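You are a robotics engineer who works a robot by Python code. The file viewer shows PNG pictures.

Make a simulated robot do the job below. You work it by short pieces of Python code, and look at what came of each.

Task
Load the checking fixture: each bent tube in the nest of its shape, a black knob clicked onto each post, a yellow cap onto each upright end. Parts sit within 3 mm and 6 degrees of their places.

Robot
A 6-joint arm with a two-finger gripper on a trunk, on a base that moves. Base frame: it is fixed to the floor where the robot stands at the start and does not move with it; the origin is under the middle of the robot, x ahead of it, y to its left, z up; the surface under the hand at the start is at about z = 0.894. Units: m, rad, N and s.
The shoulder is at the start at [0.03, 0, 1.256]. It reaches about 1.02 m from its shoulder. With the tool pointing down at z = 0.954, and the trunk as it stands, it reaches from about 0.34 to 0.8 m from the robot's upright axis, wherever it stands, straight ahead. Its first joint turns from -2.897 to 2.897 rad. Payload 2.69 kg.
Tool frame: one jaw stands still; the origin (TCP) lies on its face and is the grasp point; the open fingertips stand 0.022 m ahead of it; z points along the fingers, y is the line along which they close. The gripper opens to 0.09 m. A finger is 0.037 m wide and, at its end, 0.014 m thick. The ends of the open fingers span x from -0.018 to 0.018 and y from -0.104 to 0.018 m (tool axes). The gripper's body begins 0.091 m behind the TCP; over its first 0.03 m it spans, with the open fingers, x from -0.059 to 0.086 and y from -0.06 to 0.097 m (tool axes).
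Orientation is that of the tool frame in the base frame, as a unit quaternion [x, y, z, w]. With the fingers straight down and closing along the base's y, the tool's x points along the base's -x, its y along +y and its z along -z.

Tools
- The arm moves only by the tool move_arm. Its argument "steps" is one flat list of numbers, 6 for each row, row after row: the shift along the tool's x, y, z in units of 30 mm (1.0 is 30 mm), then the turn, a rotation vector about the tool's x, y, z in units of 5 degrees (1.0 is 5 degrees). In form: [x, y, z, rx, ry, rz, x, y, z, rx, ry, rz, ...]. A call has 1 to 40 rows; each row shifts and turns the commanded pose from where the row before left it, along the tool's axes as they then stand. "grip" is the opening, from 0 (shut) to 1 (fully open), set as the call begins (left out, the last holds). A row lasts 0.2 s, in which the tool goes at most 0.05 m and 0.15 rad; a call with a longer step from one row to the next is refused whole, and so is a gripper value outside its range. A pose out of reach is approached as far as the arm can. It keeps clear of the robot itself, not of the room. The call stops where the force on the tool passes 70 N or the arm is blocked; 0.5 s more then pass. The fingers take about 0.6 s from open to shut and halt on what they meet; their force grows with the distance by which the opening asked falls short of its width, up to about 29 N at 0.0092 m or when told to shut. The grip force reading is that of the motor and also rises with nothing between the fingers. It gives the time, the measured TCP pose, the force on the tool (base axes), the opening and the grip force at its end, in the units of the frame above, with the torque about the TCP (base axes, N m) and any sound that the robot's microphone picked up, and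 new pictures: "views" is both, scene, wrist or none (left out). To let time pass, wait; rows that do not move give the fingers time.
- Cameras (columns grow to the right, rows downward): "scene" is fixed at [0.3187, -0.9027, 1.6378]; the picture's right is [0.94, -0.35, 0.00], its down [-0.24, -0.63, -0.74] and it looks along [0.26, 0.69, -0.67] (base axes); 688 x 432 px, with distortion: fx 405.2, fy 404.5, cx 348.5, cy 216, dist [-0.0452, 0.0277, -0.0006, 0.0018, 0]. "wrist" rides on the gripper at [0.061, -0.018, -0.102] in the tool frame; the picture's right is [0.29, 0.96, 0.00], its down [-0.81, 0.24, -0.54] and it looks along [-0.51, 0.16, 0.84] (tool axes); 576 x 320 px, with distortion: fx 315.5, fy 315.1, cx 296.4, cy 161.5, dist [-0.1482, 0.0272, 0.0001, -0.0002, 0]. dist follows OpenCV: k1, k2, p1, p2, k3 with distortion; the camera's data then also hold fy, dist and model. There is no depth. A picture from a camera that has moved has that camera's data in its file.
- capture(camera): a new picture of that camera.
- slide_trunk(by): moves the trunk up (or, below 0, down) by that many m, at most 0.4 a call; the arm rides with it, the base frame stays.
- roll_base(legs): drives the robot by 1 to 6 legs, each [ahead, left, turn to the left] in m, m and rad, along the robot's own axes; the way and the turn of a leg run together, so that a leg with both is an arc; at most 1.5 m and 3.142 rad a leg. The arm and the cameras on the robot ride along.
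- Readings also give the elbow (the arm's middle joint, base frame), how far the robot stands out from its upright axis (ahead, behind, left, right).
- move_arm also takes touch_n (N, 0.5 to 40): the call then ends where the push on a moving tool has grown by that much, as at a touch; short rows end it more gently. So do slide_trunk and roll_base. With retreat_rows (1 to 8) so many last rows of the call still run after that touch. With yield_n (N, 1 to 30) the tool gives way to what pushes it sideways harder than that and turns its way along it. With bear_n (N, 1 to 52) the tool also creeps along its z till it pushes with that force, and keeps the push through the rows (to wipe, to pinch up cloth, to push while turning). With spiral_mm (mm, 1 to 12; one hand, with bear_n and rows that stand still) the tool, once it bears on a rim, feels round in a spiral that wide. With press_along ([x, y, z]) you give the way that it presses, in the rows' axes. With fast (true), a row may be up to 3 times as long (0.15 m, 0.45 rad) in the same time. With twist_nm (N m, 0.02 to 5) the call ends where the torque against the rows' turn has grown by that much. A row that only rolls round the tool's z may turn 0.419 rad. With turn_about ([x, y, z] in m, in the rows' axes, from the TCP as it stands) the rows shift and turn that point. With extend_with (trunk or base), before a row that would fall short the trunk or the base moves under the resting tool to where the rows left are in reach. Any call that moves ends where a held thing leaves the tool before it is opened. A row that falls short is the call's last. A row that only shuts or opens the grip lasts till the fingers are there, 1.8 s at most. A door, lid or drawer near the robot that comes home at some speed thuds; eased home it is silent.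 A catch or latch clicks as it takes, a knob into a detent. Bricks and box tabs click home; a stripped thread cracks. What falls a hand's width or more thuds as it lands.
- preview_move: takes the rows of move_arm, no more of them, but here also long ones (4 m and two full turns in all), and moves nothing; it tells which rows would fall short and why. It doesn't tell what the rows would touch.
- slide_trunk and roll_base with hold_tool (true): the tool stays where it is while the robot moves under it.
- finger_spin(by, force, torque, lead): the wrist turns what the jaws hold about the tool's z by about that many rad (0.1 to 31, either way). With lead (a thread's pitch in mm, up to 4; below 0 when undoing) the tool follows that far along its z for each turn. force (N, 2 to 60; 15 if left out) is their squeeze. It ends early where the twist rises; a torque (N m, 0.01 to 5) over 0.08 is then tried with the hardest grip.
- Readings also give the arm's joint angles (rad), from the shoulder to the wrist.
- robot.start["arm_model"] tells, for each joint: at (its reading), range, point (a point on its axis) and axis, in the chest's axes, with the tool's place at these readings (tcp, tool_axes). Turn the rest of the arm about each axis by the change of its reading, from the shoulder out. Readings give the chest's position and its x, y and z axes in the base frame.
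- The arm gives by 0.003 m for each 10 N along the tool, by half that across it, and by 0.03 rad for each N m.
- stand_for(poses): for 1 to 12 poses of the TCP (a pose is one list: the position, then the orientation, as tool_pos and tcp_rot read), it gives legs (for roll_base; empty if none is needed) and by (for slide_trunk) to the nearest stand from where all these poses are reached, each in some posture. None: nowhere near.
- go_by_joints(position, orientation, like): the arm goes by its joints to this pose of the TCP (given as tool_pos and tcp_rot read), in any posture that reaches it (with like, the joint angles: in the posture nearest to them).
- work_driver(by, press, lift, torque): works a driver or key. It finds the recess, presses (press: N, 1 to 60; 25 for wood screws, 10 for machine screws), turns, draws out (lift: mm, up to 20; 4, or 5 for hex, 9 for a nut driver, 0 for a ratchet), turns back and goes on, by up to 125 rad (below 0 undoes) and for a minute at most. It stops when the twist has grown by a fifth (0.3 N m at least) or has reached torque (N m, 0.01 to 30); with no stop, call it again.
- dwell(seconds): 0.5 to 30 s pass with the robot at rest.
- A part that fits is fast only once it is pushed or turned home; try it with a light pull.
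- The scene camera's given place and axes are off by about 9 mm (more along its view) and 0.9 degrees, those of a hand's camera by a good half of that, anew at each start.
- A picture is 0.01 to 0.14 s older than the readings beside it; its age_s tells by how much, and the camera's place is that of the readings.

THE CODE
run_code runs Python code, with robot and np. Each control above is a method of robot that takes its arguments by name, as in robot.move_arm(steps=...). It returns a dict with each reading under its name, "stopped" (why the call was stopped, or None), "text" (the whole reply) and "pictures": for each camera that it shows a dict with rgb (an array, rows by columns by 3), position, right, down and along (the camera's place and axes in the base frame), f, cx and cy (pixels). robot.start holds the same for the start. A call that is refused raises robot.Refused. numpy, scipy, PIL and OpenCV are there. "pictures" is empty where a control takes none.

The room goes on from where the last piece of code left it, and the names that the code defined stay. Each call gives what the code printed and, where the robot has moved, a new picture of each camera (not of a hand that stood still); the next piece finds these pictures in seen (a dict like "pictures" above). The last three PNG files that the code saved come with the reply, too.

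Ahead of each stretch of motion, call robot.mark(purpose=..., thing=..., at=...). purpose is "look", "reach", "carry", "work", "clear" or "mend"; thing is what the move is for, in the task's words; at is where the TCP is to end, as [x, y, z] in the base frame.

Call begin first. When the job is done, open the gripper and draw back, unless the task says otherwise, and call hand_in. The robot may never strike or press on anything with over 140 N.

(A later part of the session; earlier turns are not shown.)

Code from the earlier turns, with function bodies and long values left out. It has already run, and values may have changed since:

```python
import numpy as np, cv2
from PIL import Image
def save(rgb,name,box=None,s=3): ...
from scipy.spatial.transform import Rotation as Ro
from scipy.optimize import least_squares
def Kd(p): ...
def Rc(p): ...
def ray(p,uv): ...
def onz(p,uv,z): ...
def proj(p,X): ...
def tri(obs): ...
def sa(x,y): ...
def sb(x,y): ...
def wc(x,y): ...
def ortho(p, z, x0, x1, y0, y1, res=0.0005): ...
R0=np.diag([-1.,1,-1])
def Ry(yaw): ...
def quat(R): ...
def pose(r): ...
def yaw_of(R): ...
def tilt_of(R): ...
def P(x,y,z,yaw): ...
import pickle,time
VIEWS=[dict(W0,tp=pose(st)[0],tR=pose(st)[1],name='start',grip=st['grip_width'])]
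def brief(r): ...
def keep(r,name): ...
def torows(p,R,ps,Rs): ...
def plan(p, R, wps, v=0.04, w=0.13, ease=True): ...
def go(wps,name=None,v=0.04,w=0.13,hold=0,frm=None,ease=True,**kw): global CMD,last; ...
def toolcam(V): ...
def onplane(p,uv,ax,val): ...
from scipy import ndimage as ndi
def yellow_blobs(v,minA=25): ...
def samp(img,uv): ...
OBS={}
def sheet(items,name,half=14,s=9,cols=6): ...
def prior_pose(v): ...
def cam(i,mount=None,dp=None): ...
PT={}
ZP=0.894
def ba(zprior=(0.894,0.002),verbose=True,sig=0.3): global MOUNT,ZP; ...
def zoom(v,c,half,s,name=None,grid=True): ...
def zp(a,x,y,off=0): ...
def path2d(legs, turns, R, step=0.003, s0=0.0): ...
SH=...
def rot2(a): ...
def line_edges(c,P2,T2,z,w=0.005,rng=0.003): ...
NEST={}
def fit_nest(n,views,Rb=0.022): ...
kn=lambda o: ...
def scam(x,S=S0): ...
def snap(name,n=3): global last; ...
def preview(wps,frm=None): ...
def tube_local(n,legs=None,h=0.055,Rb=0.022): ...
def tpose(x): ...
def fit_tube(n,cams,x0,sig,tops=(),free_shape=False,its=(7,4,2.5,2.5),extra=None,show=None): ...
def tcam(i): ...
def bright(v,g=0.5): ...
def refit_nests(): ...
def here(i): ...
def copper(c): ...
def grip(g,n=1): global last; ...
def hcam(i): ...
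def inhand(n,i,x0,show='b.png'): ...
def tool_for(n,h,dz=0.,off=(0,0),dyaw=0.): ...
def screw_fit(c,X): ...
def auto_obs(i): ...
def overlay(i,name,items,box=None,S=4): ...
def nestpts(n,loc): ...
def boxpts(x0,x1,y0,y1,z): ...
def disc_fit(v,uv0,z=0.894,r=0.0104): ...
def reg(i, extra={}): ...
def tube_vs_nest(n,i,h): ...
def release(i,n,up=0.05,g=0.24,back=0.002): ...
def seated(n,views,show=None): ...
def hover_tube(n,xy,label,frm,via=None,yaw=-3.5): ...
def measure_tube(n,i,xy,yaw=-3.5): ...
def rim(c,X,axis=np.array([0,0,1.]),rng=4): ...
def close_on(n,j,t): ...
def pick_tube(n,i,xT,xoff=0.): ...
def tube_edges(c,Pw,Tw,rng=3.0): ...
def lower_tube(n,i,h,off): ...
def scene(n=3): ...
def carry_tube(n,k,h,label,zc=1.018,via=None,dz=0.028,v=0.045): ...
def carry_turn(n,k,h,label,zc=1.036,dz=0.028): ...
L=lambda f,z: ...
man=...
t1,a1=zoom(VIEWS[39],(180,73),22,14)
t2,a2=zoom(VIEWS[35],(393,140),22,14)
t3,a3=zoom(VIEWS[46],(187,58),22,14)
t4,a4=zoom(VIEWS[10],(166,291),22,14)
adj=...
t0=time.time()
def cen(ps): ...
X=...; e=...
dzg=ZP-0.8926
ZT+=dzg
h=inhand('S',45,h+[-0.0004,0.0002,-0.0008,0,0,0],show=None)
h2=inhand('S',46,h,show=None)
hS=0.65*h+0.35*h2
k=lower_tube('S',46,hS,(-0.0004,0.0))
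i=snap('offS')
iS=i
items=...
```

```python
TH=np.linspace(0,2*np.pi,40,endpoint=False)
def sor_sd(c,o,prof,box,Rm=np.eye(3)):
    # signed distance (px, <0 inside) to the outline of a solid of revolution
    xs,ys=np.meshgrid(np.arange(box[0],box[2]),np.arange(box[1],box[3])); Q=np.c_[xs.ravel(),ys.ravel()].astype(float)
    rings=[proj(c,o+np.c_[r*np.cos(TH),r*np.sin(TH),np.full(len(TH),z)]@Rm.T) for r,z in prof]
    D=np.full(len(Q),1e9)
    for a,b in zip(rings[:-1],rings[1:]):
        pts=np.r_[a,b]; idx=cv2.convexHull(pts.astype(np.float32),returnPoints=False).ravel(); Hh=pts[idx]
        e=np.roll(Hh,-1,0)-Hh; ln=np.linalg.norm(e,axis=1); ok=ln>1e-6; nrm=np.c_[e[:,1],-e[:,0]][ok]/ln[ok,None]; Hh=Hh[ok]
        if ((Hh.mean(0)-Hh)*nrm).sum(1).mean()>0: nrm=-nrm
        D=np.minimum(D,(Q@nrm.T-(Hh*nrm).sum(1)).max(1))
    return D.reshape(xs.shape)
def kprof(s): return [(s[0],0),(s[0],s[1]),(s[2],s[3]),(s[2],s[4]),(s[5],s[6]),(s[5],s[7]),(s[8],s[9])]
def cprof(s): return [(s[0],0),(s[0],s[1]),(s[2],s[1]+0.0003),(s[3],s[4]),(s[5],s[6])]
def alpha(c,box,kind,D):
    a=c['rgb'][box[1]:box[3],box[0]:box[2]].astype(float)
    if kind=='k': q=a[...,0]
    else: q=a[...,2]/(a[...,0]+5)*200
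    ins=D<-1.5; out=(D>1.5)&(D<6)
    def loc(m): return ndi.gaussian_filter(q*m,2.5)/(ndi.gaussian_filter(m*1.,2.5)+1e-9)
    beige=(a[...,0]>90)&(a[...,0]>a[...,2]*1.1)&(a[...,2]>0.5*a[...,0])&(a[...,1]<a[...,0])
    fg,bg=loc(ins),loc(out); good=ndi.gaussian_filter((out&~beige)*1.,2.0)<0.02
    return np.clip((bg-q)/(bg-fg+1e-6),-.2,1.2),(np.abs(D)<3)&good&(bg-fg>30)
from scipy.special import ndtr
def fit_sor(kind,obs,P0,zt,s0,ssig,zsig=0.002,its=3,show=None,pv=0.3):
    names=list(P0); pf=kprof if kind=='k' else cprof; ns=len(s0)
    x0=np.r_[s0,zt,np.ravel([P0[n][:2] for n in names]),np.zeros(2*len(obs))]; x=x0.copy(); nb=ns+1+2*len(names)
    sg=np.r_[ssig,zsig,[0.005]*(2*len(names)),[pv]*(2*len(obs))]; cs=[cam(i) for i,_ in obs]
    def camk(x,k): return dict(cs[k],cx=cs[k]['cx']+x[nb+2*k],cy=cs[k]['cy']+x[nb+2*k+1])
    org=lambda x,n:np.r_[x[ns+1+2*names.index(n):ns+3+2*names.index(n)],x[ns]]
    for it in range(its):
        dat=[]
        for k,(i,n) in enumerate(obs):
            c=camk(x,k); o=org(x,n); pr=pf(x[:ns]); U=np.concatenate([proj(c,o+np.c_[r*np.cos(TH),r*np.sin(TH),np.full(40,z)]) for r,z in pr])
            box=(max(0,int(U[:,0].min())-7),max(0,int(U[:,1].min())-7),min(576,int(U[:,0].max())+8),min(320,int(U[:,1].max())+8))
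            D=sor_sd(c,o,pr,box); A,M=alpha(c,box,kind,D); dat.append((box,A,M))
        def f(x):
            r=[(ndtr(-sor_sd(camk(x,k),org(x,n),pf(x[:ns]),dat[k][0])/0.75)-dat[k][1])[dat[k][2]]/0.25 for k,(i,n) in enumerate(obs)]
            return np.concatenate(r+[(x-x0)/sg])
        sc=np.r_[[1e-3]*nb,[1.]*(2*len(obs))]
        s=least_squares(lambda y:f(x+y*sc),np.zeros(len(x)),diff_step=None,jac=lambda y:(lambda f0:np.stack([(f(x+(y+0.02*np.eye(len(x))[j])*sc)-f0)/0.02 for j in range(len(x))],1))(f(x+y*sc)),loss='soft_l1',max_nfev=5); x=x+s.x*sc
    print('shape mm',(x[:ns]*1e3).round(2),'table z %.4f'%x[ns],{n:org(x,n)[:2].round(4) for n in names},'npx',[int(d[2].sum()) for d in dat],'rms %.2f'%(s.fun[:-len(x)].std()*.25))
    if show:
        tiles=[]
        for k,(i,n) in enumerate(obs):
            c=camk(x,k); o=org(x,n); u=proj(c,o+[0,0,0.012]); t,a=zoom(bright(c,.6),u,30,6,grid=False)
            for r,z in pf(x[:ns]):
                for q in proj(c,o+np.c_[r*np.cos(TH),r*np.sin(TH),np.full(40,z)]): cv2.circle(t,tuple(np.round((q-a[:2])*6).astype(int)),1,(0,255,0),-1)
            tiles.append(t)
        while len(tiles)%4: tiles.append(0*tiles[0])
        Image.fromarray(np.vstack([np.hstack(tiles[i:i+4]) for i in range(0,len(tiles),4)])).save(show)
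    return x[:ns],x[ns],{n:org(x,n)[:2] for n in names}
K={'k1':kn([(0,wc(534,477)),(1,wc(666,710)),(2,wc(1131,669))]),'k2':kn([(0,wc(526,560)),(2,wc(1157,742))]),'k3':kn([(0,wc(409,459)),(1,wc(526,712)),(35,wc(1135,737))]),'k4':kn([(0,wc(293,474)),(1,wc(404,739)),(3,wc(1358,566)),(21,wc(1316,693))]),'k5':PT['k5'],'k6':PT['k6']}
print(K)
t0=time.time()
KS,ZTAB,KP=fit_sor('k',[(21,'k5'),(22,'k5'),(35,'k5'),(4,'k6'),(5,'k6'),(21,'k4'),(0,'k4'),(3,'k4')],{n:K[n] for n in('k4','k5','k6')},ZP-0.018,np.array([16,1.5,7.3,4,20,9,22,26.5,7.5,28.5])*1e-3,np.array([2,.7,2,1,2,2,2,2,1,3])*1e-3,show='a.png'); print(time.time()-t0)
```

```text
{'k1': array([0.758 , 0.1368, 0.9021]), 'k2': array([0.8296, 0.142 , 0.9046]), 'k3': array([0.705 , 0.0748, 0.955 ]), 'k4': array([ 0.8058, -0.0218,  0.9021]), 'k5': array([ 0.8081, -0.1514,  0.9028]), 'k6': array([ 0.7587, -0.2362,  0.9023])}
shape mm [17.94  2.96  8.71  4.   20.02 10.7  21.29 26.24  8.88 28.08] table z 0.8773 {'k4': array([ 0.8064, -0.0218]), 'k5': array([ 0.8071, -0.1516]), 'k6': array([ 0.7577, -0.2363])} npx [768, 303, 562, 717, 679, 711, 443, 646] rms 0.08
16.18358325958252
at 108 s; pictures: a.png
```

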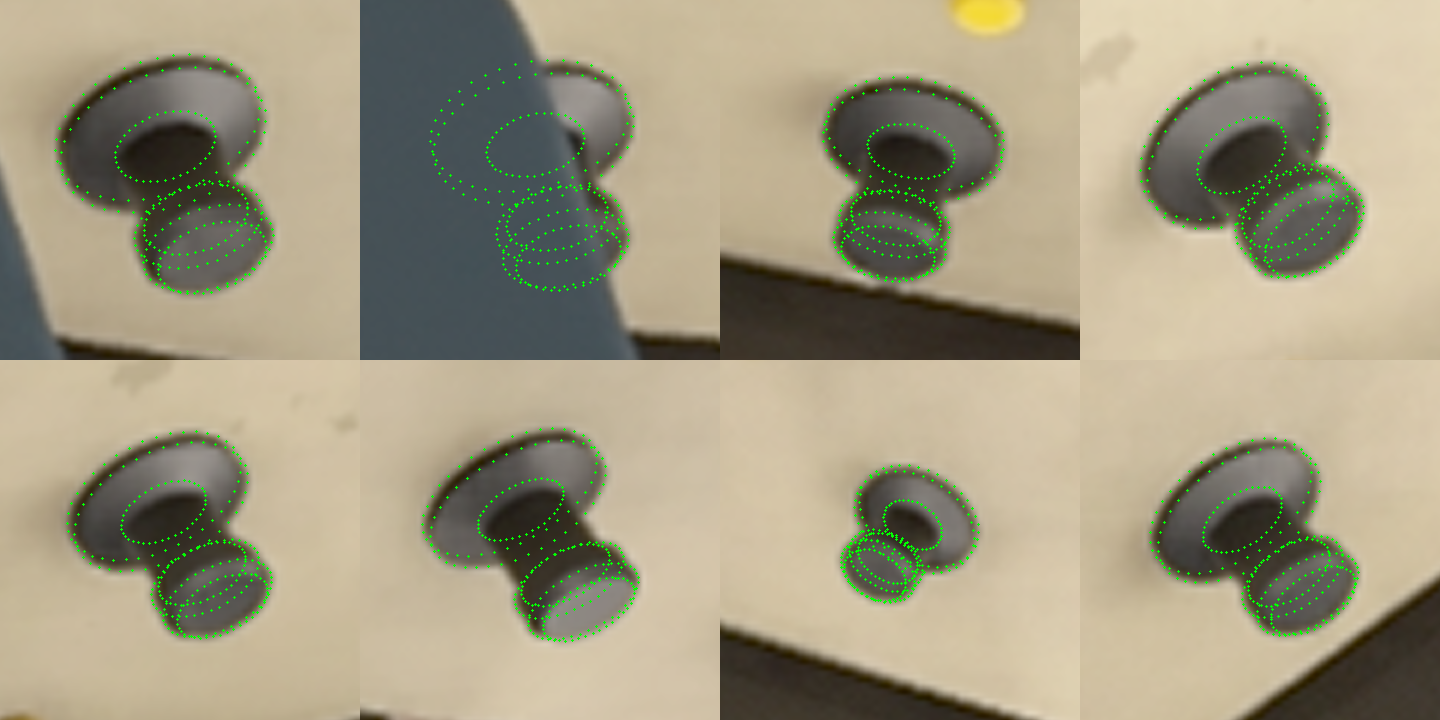

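```python
zc=ZTAB+0.0175
CP={'c1':onz(cam(0),wc(620,534),zc),'c2':onz(cam(0),wc(610,572),zc),'c3':onz(cam(0),wc(442,533),zc),'c4':onz(cam(49),wc(1257,42),zc),'c5':PT['c5'],'c6':PT['c6']}; print(CP)
CS,ZT2,CP2=fit_sor('c',[(24,'c5'),(24,'c4'),(35,'c5'),(48,'c4'),(46,'c4'),(21,'c5'),(16,'c6'),(4,'c6'),(2,'c1'),(0,'c1'),(0,'c2'),(0,'c3')],CP,ZTAB,np.array([7,1.5,6.3,6.2,16.5,5,18])*1e-3,np.array([1,.5,1,1,2,1,2])*1e-3,zsig=0.0005,show='a.png')
t1,a1=zoom(bright(VIEWS[48],.7),(250,145),(45,60),8); t2,a2=zoom(bright(VIEWS[49],.7),(220,135),(45,60),8); print(a1,a2); Image.fromarray(np.hstack([t1,t2])).save('b.png')
```

```text
{'c1': array([0.7955, 0.2002, 0.8948]), 'c2': array([0.8326, 0.2007, 0.8948]), 'c3': array([0.8322, 0.0806, 0.8948]), 'c4': array([ 0.7429, -0.0605,  0.8948]), 'c5': array([ 0.7468, -0.1405,  0.894 ]), 'c6': array([ 0.8245, -0.2668,  0.8938])}
shape mm [ 6.75  1.83  5.88  6.71 16.42  4.25 18.42] table z 0.8771 {'c1': array([0.8007, 0.2007]), 'c2': array([0.8315, 0.2008]), 'c3': array([0.8366, 0.0798]), 'c4': array([ 0.7429, -0.0615]), 'c5': array([ 0.7472, -0.1405]), 'c6': array([ 0.8247, -0.2668])} npx [448, 433, 342, 620, 537, 399, 430, 213, 222, 182, 152, 209] rms 0.11
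(205, 85, 8) (175, 75, 8)
at 108 s; pictures: a.png, b.png
```

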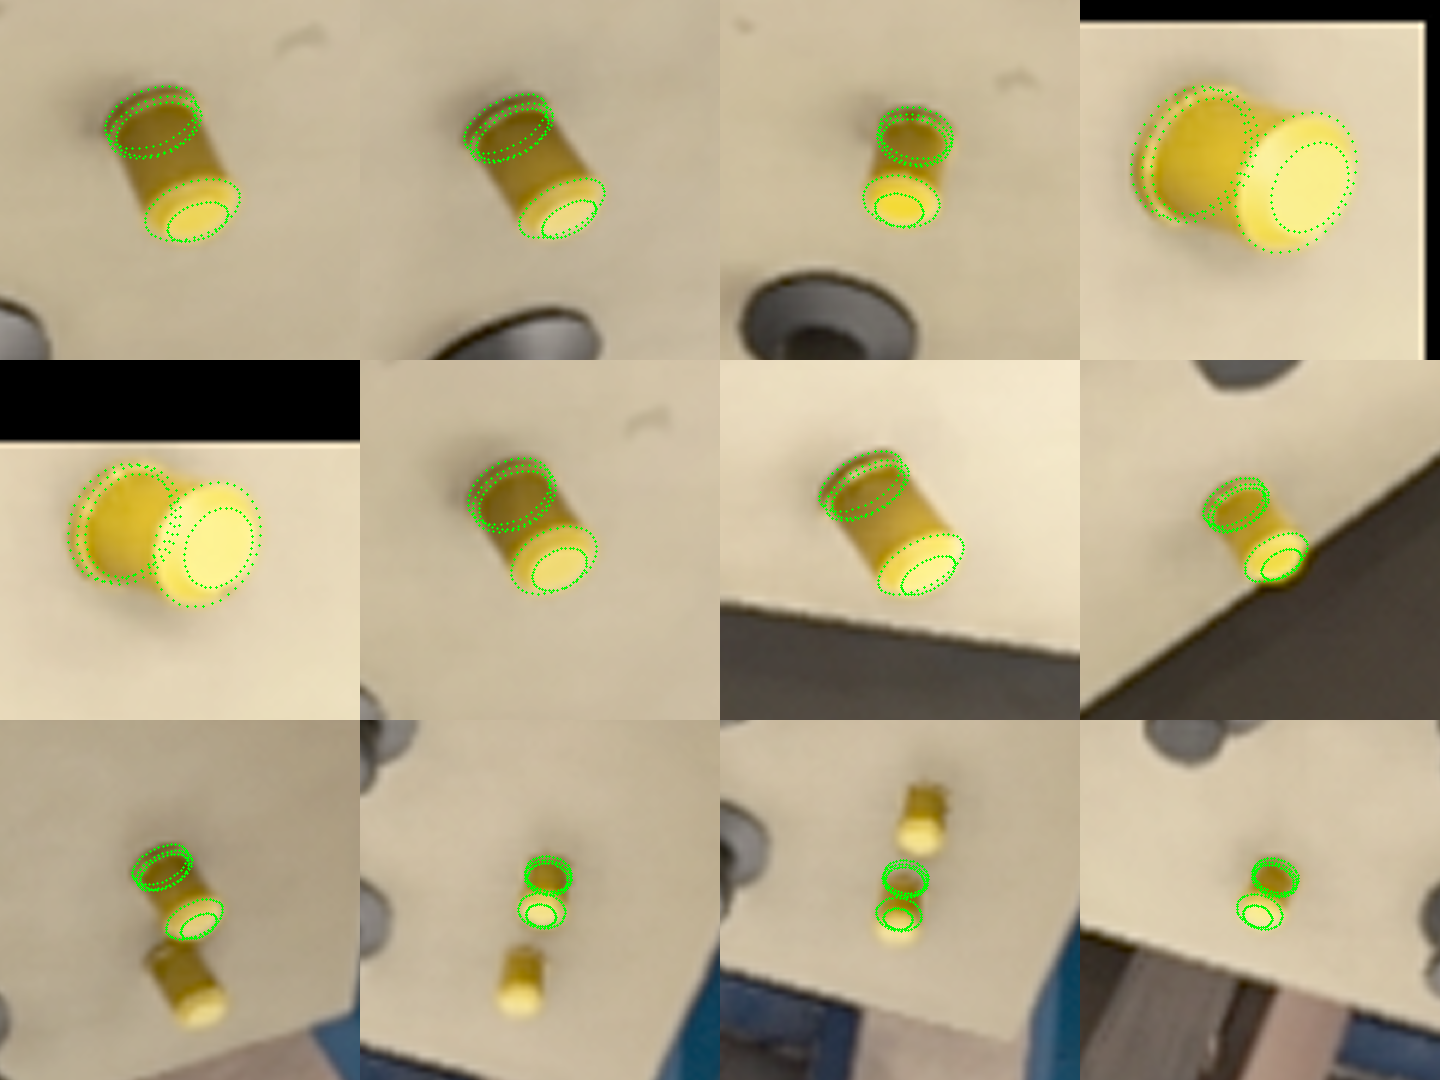

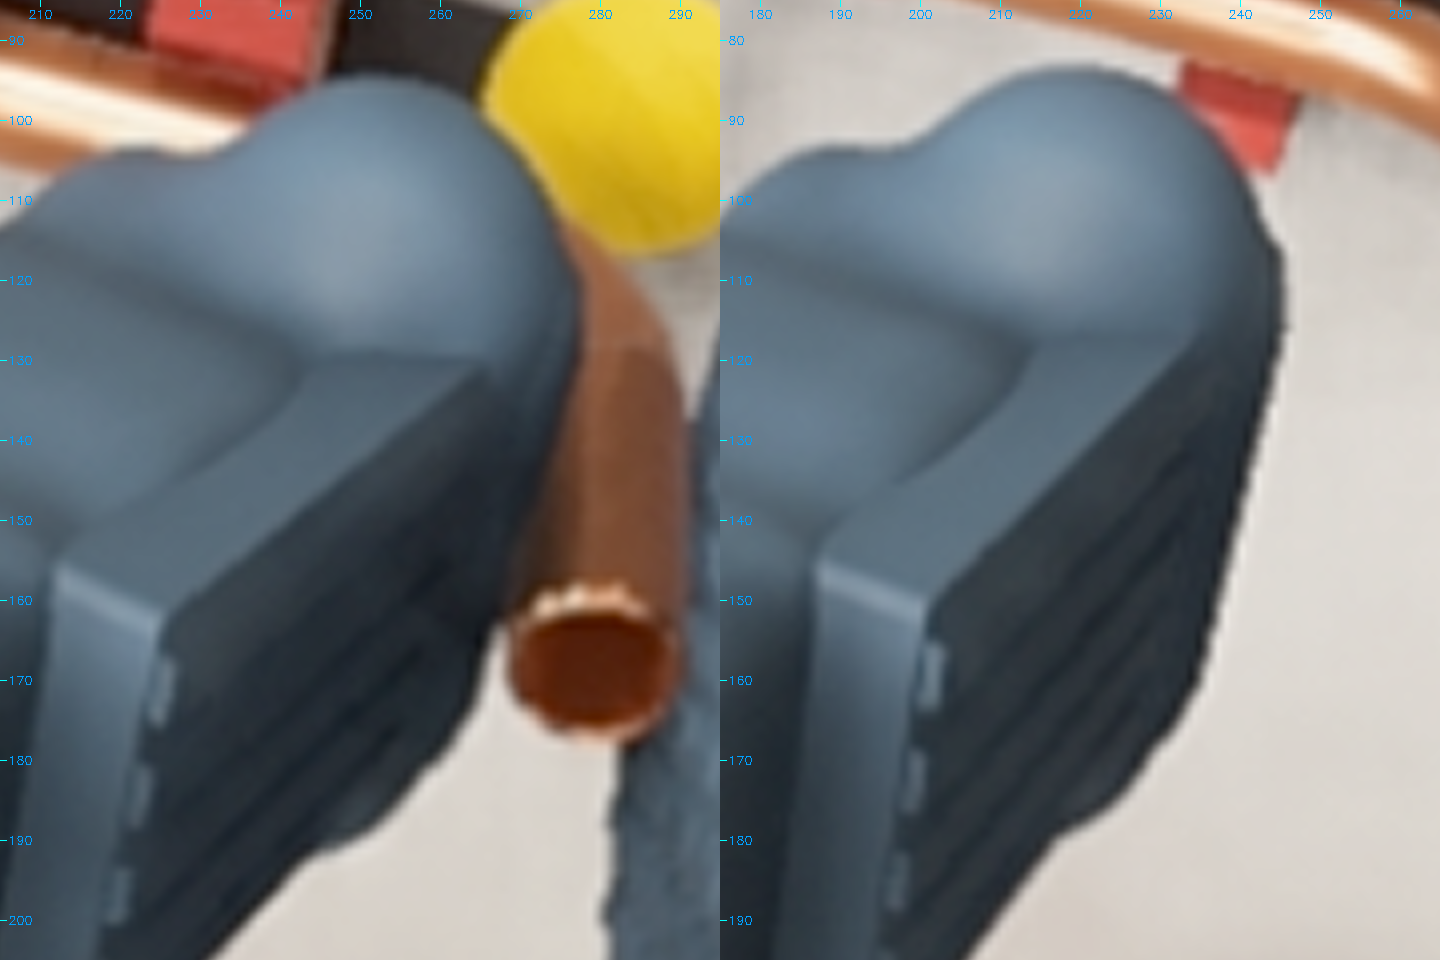

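```python
def capsule(i,pts):
    q=tcam(i); V=ray(q,pts); o=q['position']
    def f(x):
        xs=np.linspace(-x[0],x[0],60); Cc=np.c_[xs,np.full(60,x[1]),np.full(60,x[2])]-o
        return np.array([np.linalg.norm(np.cross(Cc,v),axis=1).min()-x[3] for v in V])*1e3
    s=least_squares(f,[.01,-.02,.02,.009],x_scale=1e-3); print(VIEWS[i]['grip'],'half len,y,z,radius',s.x,'inner y %.4f tip z %.4f'%(s.x[1]+s.x[3],s.x[2]+s.x[3]),s.fun.round(2))
capsule(48,[zp(a1,*p) for p in[(380,74),(290,110),(250,143),(470,108),(535,175),(482,690),(420,775),(370,835),(330,852)]])
capsule(49,[zp(a2,*p,720) for p in[(1075,65),(980,100),(940,128),(1170,100),(1240,180),(1200,680),(1150,760),(1110,808),(1070,830)]])
print('inner edge',[onplane(tcam(48),zp(a1,*p),2,z)[:2] for p in[(580,310),(490,640)] for z in(0.014,0.018,0.022)])
print('inner edge',[onplane(tcam(49),zp(a2,*p,720),2,z)[:2] for p in[(1284,310),(1205,660)] for z in(0.014,0.018,0.022)])
print('pad front',onplane(tcam(48),zp(a1,487,368),0,0.013),'rear',onplane(tcam(48),zp(a1,162,618),0,0.013))
print('pad front',onplane(tcam(49),zp(a2,1205,330,720),0,0.013),'rear',onplane(tcam(49),zp(a2,925,603,720),0,0.013))
print('fixed tip',onplane(tcam(4),(300,112),0,0.015),tcam(4)['position'])
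```

```text
0.0078 half len,y,z,radius [ 0.012  -0.0184  0.0067  0.01  ] inner y -0.0084 tip z 0.0167 [ 0.63 -0.09 -0.31  0.01 -0.47  0.61 -0.69  0.1   0.2 ]
0.022 half len,y,z,radius [ 0.0114 -0.0326  0.0098  0.0103] inner y -0.0223 tip z 0.0201 [ 0.55 -0.14 -0.21  0.06 -0.49  0.44 -0.39  0.05  0.14]
inner edge [array([ 0.0103, -0.008 ]), array([ 0.0084, -0.0076]), array([ 0.0066, -0.0073]), array([-0.0114, -0.0075]), array([-0.014 , -0.0071]), array([-0.0165, -0.0068])]
inner edge [array([ 0.011 , -0.0221]), array([ 0.0091, -0.0223]), array([ 0.0073, -0.0224]), array([-0.0115, -0.0219]), array([-0.014 , -0.0221]), array([-0.0166, -0.0222])]
pad front [ 0.013  -0.0126 -0.001 ] rear [ 0.013  -0.0233 -0.0284]
pad front [ 0.013  -0.0254  0.0048] rear [ 0.013  -0.0317 -0.0253]
fixed tip [0.015  0.0008 0.0221] [ 0.067  -0.018  -0.1092]
at 108 s; pictures: none, as the robot has not moved
```

```python
KP.update({'k1':K['k1'][:2],'k2':K['k2'][:2],'k3':kn([(0,wc(409,459)),(1,wc(526,712))])[:2]}); print(KP)
KS[3]=0.0065
print('table edge',onz(cam(10),[wc(981,45),wc(850,0)],ZTAB),onz(cam(25),[wc(890,0),wc(1440,215)],ZTAB))
def alpha(c,box,kind,D):
    a=c['rgb'][box[1]:box[3],box[0]:box[2]].astype(float); r,g,b=a[...,0],a[...,1],a[...,2]
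    q=r if kind=='k' else b/(r+5)*200
    fing=ndi.binary_dilation((b>r*1.22+3)&(r<110),iterations=2)
    ins=(D<-1.5)&~fing; out=(D>1.5)&(D<5)
    light=(r>75)&(b>0.5*r)&(b<1.08*r)&(g>0.75*r)&(g<1.05*r)
    def loc(m): return ndi.gaussian_filter(q*m,2.0)/(ndi.gaussian_filter(m*1.,2.0)+1e-9)
    fg,bg=loc(ins),loc(out&light); good=(ndi.gaussian_filter((out&~light)*1.,1.5)<0.03)&~fing&(ndi.gaussian_filter(ins*1.,2.0)>0.003)
    return np.clip((bg-q)/(bg-fg+1e-6),-.2,1.2),(np.abs(D)<3)&good&(bg-fg>30)
def fit_obj(kind,c,x0,sig,show=None,its=4,piv=0.):
    # x: base centre xyz and tilt about x,y (deg); the prior is on the point piv above the base
    pr=kprof(KS) if kind=='k' else cprof(CS); x=np.array(x0,float); x0=x.copy()
    Rm=lambda x:Ro.from_rotvec(np.radians([x[3],x[4],0])).as_matrix(); pv=lambda x:np.r_[x[:3]+Rm(x)[:,2]*piv,x[3:]]
    sc=np.array([1e-3]*3+[1.]*2)
    for it in range(its):
        U=np.concatenate([proj(c,x[:3]+np.c_[r*np.cos(TH),r*np.sin(TH),np.full(40,z)]@Rm(x).T) for r,z in pr])
        box=(max(0,int(U[:,0].min())-7),max(0,int(U[:,1].min())-7),min(576,int(U[:,0].max())+8),min(320,int(U[:,1].max())+8))
        A,M=alpha(c,box,kind,sor_sd(c,x[:3],pr,box,Rm(x)))
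        f=lambda x:np.r_[(ndtr(-sor_sd(c,x[:3],pr,box,Rm(x))/0.75)-A)[M]/0.5,(pv(x)-pv(x0))/sig]
        s=least_squares(lambda y:f(x+y*sc),np.zeros(5),jac=lambda y:(lambda f0:np.stack([(f(x+(y+0.02*np.eye(5)[j])*sc)-f0)/0.02 for j in range(5)],1))(f(x+y*sc)),loss='soft_l1',max_nfev=6); x=x+s.x*sc
    sd=np.sqrt(np.diag(np.linalg.inv(s.jac.T@s.jac)))
    print(kind,'fit',x[:3],x[3:].round(2),'sd',sd.round(2),'npx',M.sum(),'rms %.2f'%(s.fun[:-5].std()*.5 if M.sum() else -1))
    if show: draw_obj(kind,c,x,show)
    return x
def draw_obj(kind,c,x,show,half=(90,60),S=7,extra=()):
    pr=kprof(KS) if kind=='k' else cprof(CS); Rm=Ro.from_rotvec(np.radians([x[3],x[4],0])).as_matrix()
    t,a=zoom(bright(c,.65),proj(c,x[:3]+[0,0,.01]),half,S,grid=False)
    for r,z in ([pr[1],pr[-1]] if kind=='k' else [pr[0],pr[-2]]):
        for q in proj(c,x[:3]+np.c_[r*np.cos(TH),r*np.sin(TH),np.full(40,z)]@Rm.T): cv2.circle(t,tuple(np.round((q-a[:2])*S).astype(int)),1,(0,255,0),-1)
    for X in extra: cv2.circle(t,tuple(np.round((proj(c,X)-a[:2])*S).astype(int)),2,(255,0,255),-1)
    Image.fromarray(t).save(show)
def find_obj(kind,c,xy,rng=0.012):
    # coarse search on the table for the best outline match
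    pr=kprof(KS) if kind=='k' else cprof(CS); o=np.r_[xy,ZTAB]; a=c['rgb'].astype(float)
    U=np.concatenate([proj(c,o+np.c_[r*np.cos(TH),r*np.sin(TH),np.full(40,z)]) for r,z in pr])
    box=(int(U[:,0].min())-4,int(U[:,1].min())-4,int(U[:,0].max())+5,int(U[:,1].max())+5); D=sor_sd(c,o,pr,box)
    r,g,b=a[...,0],a[...,1],a[...,2]
    m=((r<95)&(b<r*1.22+3))*1. if kind=='k' else ((b<0.35*r)&(g>0.55*r)&(r>40))*1.
    iy,ix=np.nonzero(D<0); oy,ox=np.nonzero((D>1)&(D<4)); best=(-9,None); u0=proj(c,o+[0,0,.01])
    for dx in np.arange(-rng,rng+1e-6,.001):
        for dy in np.arange(-rng,rng+1e-6,.001):
            d=np.round(proj(c,o+[dx,dy,.01])-u0).astype(int); G=lambda y,x:m[np.clip(y+box[1]+d[1],0,319),np.clip(x+box[0]+d[0],0,575)].mean()
            sc=G(iy,ix)-0.5*G(oy,ox)
            if sc>best[0]: best=(sc,o+[dx,dy,0])
    print('found',best[1],'score %.2f'%best[0]); return best
YK=86.; ZK=ZTAB+0.0335
def hover_knob(name,frm,via,yaw=YK):
    R=Ry(yaw); g=np.r_[KP[name],ZK]+R[:,1]*0.0112; robot.mark(purpose='reach',thing='black knob',at=list(g))
    go(via+[(g+R[:,1]*0.004+[0,0,0.036],R)],frm=frm,v=0.045,w=0.143,hold=1,grip=0.38); i=snap('hov'+name)
    sc,o=find_obj('k',cam(i),KP[name]); return i,sc,fit_obj('k',cam(i),np.r_[o,0,0],[.003,.003,.0005,.2,.2],show='a.png')
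p0,R_=here(iS); g=np.r_[KP['k5'],0]; L=lambda f,z:np.r_[p0[:2]+(g[:2]-p0[:2])*f,z]
i,sc,xo=hover_knob('k5',(p0,R_),[(L(0.3,1.01),Ry(148)),(L(0.85,0.975),Ry(98))])
```

```text
{'k4': array([ 0.8064, -0.0218]), 'k5': array([ 0.8071, -0.1516]), 'k6': array([ 0.7577, -0.2363]), 'k1': array([0.758 , 0.1368]), 'k2': array([0.8296, 0.142 ]), 'k3': array([0.7691, 0.056 ])}
table edge [[0.3759 0.2871 0.8773]
 [0.3733 0.25   0.8773]] [[ 0.3486 -0.0615  0.8773]
 [ 0.3571  0.1329  0.8773]]
t 111.8 p [ 0.7907 -0.1518  0.946 ] yaw 85.70 tilt [ 0.08 -0.08] F [0.4, 0.2, -1.0] T [0.0, -0.02, -0.03] w 0.0342 ff 0.0 stop None {}
   err mm [-1.3 -1.3 -0.8] deg [-0.08 -0.08 -0.3 ] rows 13
view 50 hovk5 [array([ 0.8053, -0.2135,  1.0471]), array([ 0.8053, -0.2135,  1.0471]), array([ 0.8053, -0.2135,  1.0471])]
found [ 0.8071 -0.1516  0.8773] score 0.74
k fit [ 0.8067 -0.1518  0.8775] [-0.69 -0.  ] sd [0.05 0.12 0.32 0.38 0.16] npx 1201 rms 0.11
at 112 s; pictures: scene, wrist, a.png
```

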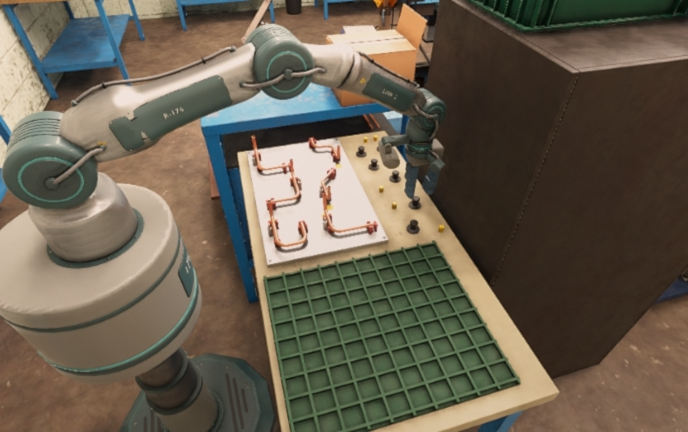

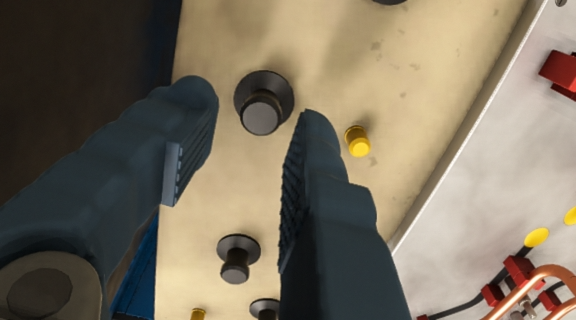

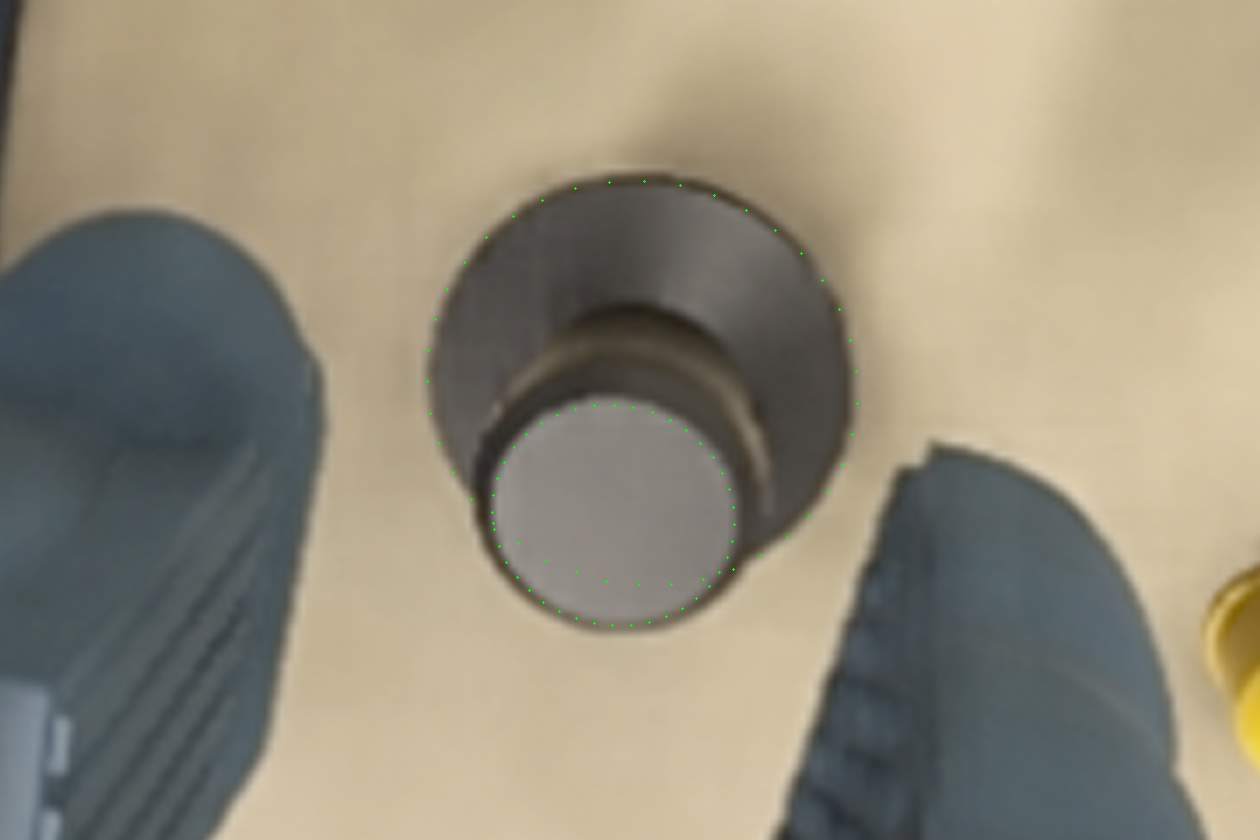

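```python
def to_hand(i,x):
    p,R=here(i); Q=R0@R.T; ax=Q@Ro.from_rotvec(np.radians([x[3],x[4],0])).as_matrix()[:,2]
    return np.r_[Q@(x[:3]-p),np.degrees([-ax[1],ax[0]])]
def pick_obj(kind,name,i,xo,yaw,zg,rad):
    R=Ry(yaw); g=np.r_[xo[:2],zg]+R[:,1]*(rad+0.0008)
    go([(g+R[:,1]*0.003+[0,0,0.014],R),(g+R[:,1]*0.002+[0,0,0.005],R),(g,R)],frm=here(i),v=0.011,hold=1); j=snap('at'+name)
    x=fit_obj(kind,cam(j),np.r_[xo[:2],ZTAB,0,0],[.003,.003,.0005,.1,.1]); t=to_hand(j,x); print('in hand frame',t)
    assert abs(t[0])<0.005 and -rad-0.005<t[1]<-rad+0.001
    p,R=here(j); d=min(0,t[1]+rad+0.0005); dz=t[2]+(zg-ZTAB)
    if d<-0.001 or abs(dz)>0.0012: go([(p+R[:,1]*d+[0,0,dz],R)],frm=(p,R),hold=4,grip=0.0); t[2]-=dz
    else: grip(0.0)
    k=snap('gr'+name); piv=0.0235 if kind=='k' else 0.012
    h=fit_obj(kind,hcam(k),np.r_[t[0],-rad+0.0007,t[2],0,0],[.0007,.001,.0007,3,3],show='b.png',piv=piv); return k,h
k,h=pick_obj('k','k5',i,xo,YK,ZK,0.0105)
```

```text
t 113.4 p [ 0.7952 -0.1515  0.9114] yaw 85.70 tilt [ 0.08 -0.08] F [-0.3, 0.5, -0.3] T [-0.02, -0.01, -0.01] w 0.0342 ff 0.1 stop None {}
   err mm [-0.2 -0.5  0.6] deg [-0.08 -0.08 -0.3 ] rows 6
view 51 atk5 [array([ 0.8094, -0.2128,  1.0161]), array([ 0.8094, -0.2128,  1.0161]), array([ 0.8094, -0.2128,  1.0161])]
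k fit [ 0.8072 -0.1529  0.8792] [-0.03  0.11] sd [0.06 0.13 0.27 0.11 0.15] npx 997 rms 0.11
in hand frame [-0.0008 -0.0119 -0.0331  0.1468 -0.0257]
t 114.2 p [ 0.7957 -0.1519  0.9117] yaw 86.35 tilt [-0.08 -0.08] F [0.8, -0.6, 0.1] T [-0.02, 0.0, 0.02] w 0.0206 ff 28.6 stop None {'mean force': [0.02, 0.01, 0.12]}
view 52 grk5 [array([ 0.8101, -0.2123,  1.0138]), array([ 0.8101, -0.2123,  1.0138]), array([ 0.8101, -0.2123,  1.0138])]
k fit [-0.0007 -0.0101 -0.0331] [ 0.01 -0.04] sd [0.15 0.23 0.54 0.76 0.82] npx 587 rms 0.11
at 114 s; pictures: scene, wrist, b.png
```

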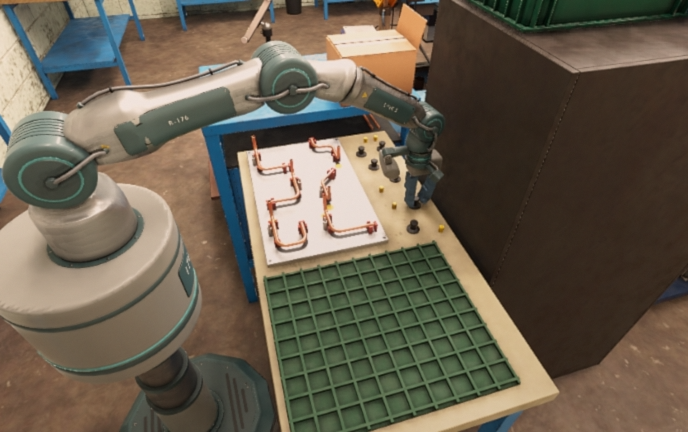

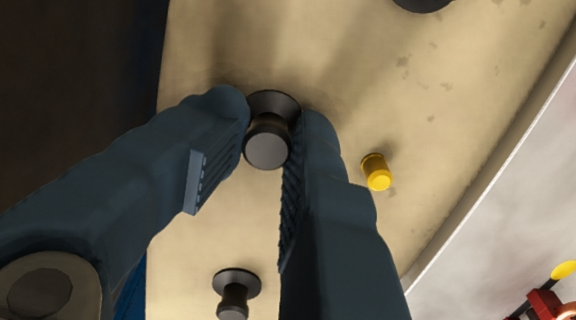

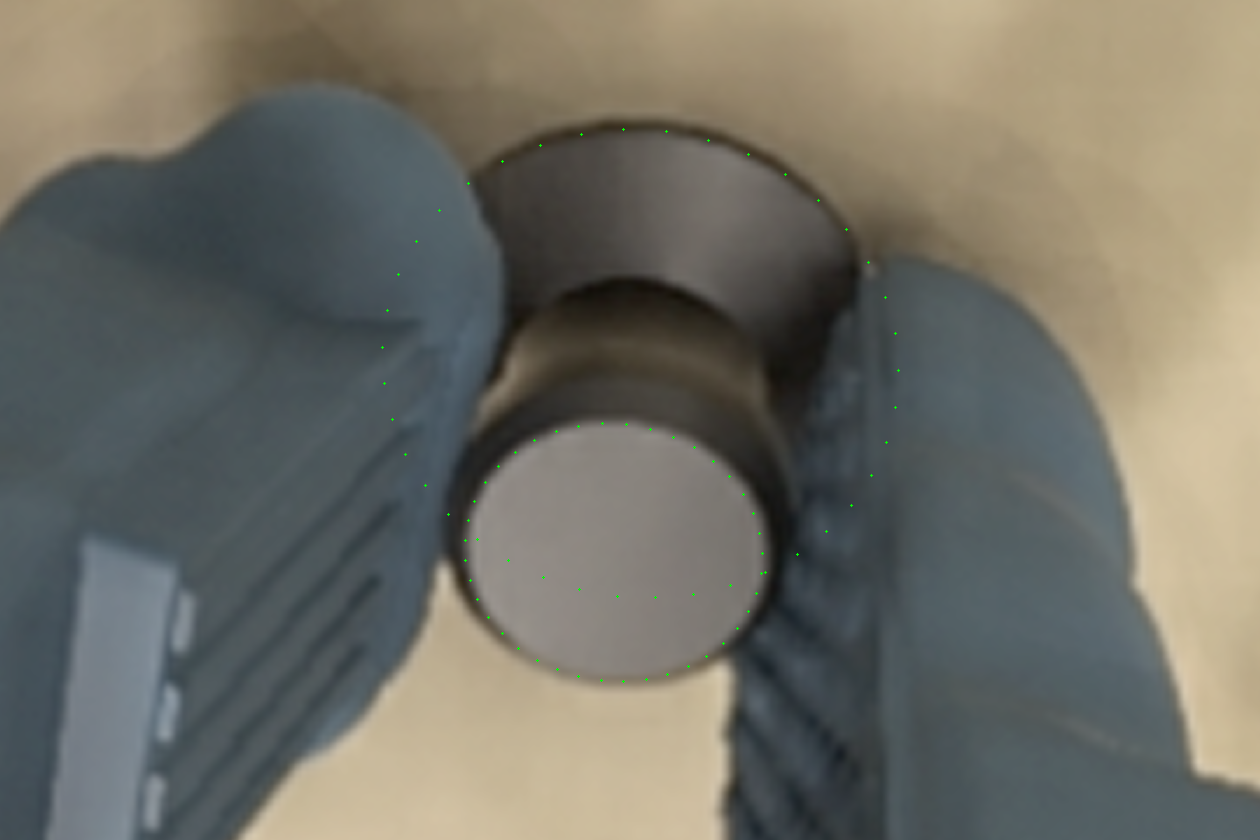

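```python
def tool_obj(h,X,yaw):
    # tool pose that stands the held thing upright with its base centre at X
    Rt=Ro.from_rotvec(np.radians([h[3],h[4],0])).as_matrix(); R=Ro.from_euler('z',yaw,degrees=True).as_matrix()@Rt.T@R0
    return np.array(X)-R@R0@h[:3],R
def obj_vs(i,h,X):
    p,R=here(i); o=p+R@R0@h[:3]; ax=R@R0@Ro.from_rotvec(np.radians([h[3],h[4],0])).as_matrix()[:,2]
    print('held thing vs target mm',((o-X)*1e3).round(2),'lean deg',np.degrees(ax[:2]).round(2)); return o-X
def carry_obj(kind,name,k,h,X,yaw,zc,label,up=0.014,via=None):
    p0,R_=here(k); p,R=tool_obj(h,np.array(X)+[0,0,up],yaw); robot.mark(purpose='carry',thing=label,at=list(tool_obj(h,np.array(X)-[0,0,.014],yaw)[0]))
    u=(p-p0)[:2]; dist=np.linalg.norm(u); u/=dist
    w=[(p0+[0,0,0.04],R_),(np.r_[p0[:2]+u*min(0.05,dist*.3),zc],R_)]+(via or [])+[(np.r_[p[:2]-u*0.02,zc],R),(p,R)]
    go(w,frm=(p0,R_),v=0.042,w=0.14,hold=1); i=snap('ov'+name); reg(i)
    h2=fit_obj(kind,hcam(i),h,[.0005,.0005,.0005,2,2],piv=0.0235 if kind=='k' else 0.012); obj_vs(i,h2,X)
    p,R=here(i); hc=hcam(i); draw_obj(kind,hc,h2,'b.png',extra=[R0@R.T@(np.array(X)-[0,0,d]-p) for d in(0,.0135,.041)]); return i,h2
i,h2=carry_obj('k','k5',k,h,PT['pLl'],YK,0.995,'black knob')
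```

```text
t 117.2 p [ 0.5249 -0.1666  0.9803] yaw 85.87 tilt [-0.08  0.08] F [-0.7, 0.4, -0.1] T [0.04, 0.02, 0.0] w 0.0206 ff 29.0 stop None {}
   err mm [0.3 1.3 0.5] deg [ 0.12  0.09 -0.13] rows 10
view 53 ovk5 [array([ 0.538 , -0.229 ,  1.0825]), array([ 0.538 , -0.229 ,  1.0825]), array([ 0.538 , -0.229 ,  1.0825])]
obs 53 [('dU', array([ 0.1, -0. ]), 42), ('sc3', array([0.4, 0.6]))]
reg 53 [ 0.43 -0.14  0.18] [ 0.05 -0.04  0.05] pts 2 edges 28 rms 0.32
k fit [-0.0003 -0.0105 -0.0333] [-1.19 -1.47] sd [0.18 0.19 0.45 0.71 0.7 ] npx 447 rms 0.07
held thing vs target mm [ 0.73  1.45 14.24] lean deg [-1.31 -1.49]
at 117 s; pictures: scene, wrist, b.png
```

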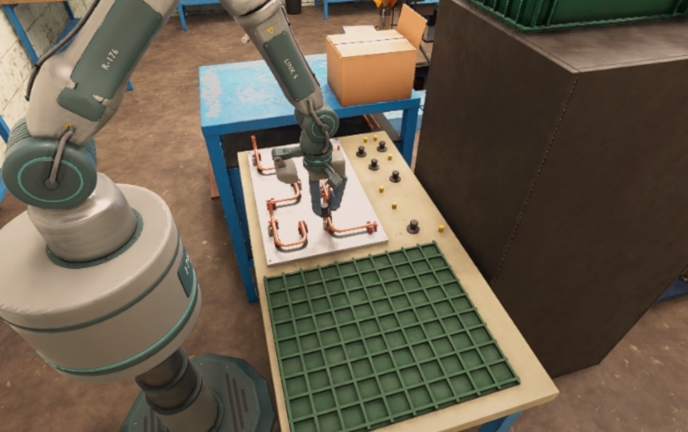

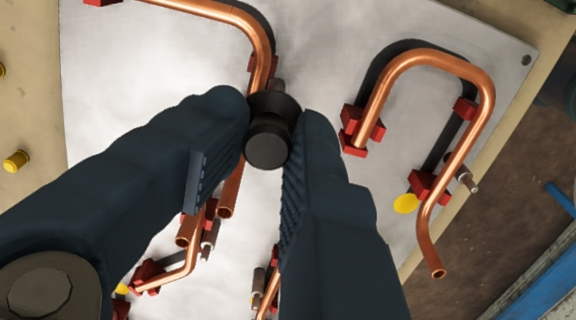

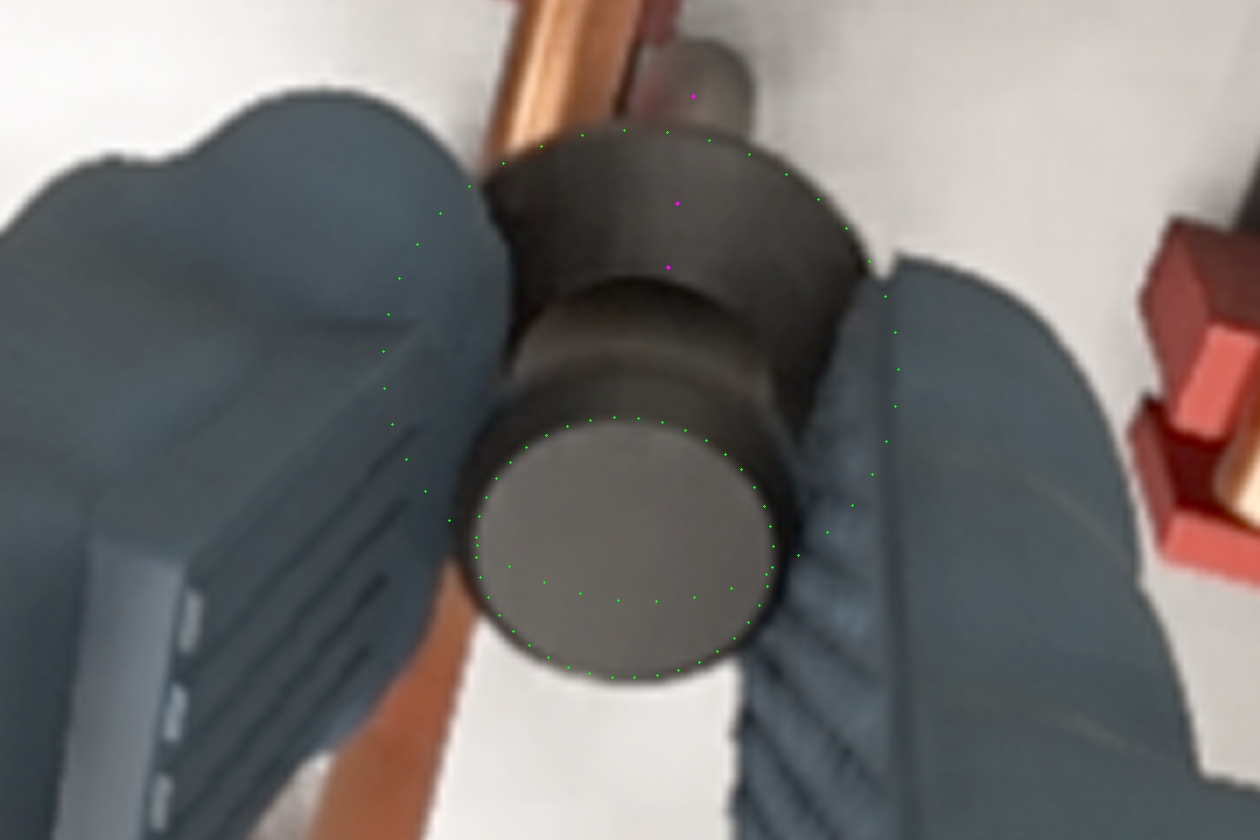

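```python
def align_obj(name,i,h,X,yaw,up=0.003):
    p,R=tool_obj(h,np.array(X)+[0,0,up],yaw)
    go([(p+[0,0,0.004],R),(p,R)],frm=here(i),v=0.006,hold=1); j=snap('near'+name); reg(j); return j,obj_vs(j,h,X)
def sink_obj(name,j,h,X,yaw,depth,tn,v=0.003,up=0.001):
    p,R=tool_obj(h,np.array(X)+[0,0,-depth],yaw); p1,_=tool_obj(h,np.array(X)+[0,0,up],yaw)
    r=go([(p1,R),(p,R)],frm=here(j),v=v,touch_n=tn); extra_lines(r); k=snap('on'+name); reg(k); return k,obj_vs(k,h,X)
def extra_lines(r):
    known=('t:','tool_pos','tcp_rot','contact_force','wrist_torque','grip_width','finger_force','joint','elbow','trunk','robot x','stands out','chest','stopped in')
    for l in r['text'].split('\n'):
        if not l.startswith(known): print('   >>',l)
hk=np.r_[(h[:3]+h2[:3])/2,0,0]; hk[:2]=h[:2]*0.7+h2[:2]*0.3
j,e=align_obj('k5',i,hk,PT['pLl'],YK)
k,e=sink_obj('k5',j,hk,PT['pLl'],YK,0.016,5)
save(VIEWS[k]['rgb'],'a.png',(150,30,400,230),5)
```

```text
t 118.5 p [ 0.5249 -0.1676  0.9687] yaw 85.87 tilt [-0.08  0.08] F [0.2, -0.1, -0.9] T [0.01, 0.01, 0.0] w 0.0206 ff 29.0 stop None {}
   err mm [ 0.4  0.4 -0.2] deg [ 0.08  0.08 -0.13] rows 4
view 54 neark5 [array([ 0.5386, -0.2294,  1.0718]), array([ 0.5386, -0.2294,  1.0718]), array([ 0.5386, -0.2294,  1.0718])]
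obs 54 [('dU', array([-0.3,  0.7]), 35), ('sc3', array([0.3, 0.9]))]
reg 54 [ 0.18 -0.38 -0.36] [-0.01 -0.01  0.02] pts 2 edges 24 rms 0.37
held thing vs target mm [0.42 0.24 2.67] lean deg [ 0.01 -0.09]
t 120.6 p [ 0.5243 -0.1687  0.9547] yaw 85.87 tilt [-0.32  0.01] F [0.4, -2.0, -0.4] T [-0.04, 0.09, -0.03] w 0.0206 ff 28.6 stop stopped in row 8: the force on the tool changed by as much as was asked; the commanded pose now lies on the row's line, as far along as the tool got {'heard': 'snap'}
   err mm [-0.2 -0.7  4.8] deg [ 0.01  0.32 -0.13] rows 8
   >> heard: snap
view 55 onk5 [array([ 0.5392, -0.231 ,  1.0564]), array([ 0.5392, -0.231 ,  1.0564]), array([ 0.5392, -0.231 ,  1.0564])]
obs 55 [('dU', array([ 0.2, -0. ]), 46), ('sc3', array([ 0.4, -0.1]))]
reg 55 [ 0.14  0.09 -0.19] [-0.    0.01 -0.02] pts 2 edges 17 rms 0.23
held thing vs target mm [  0.09  -0.71 -11.9 ] lean deg [ 0.22 -0.05]
at 121 s; pictures: scene, wrist, a.png
```

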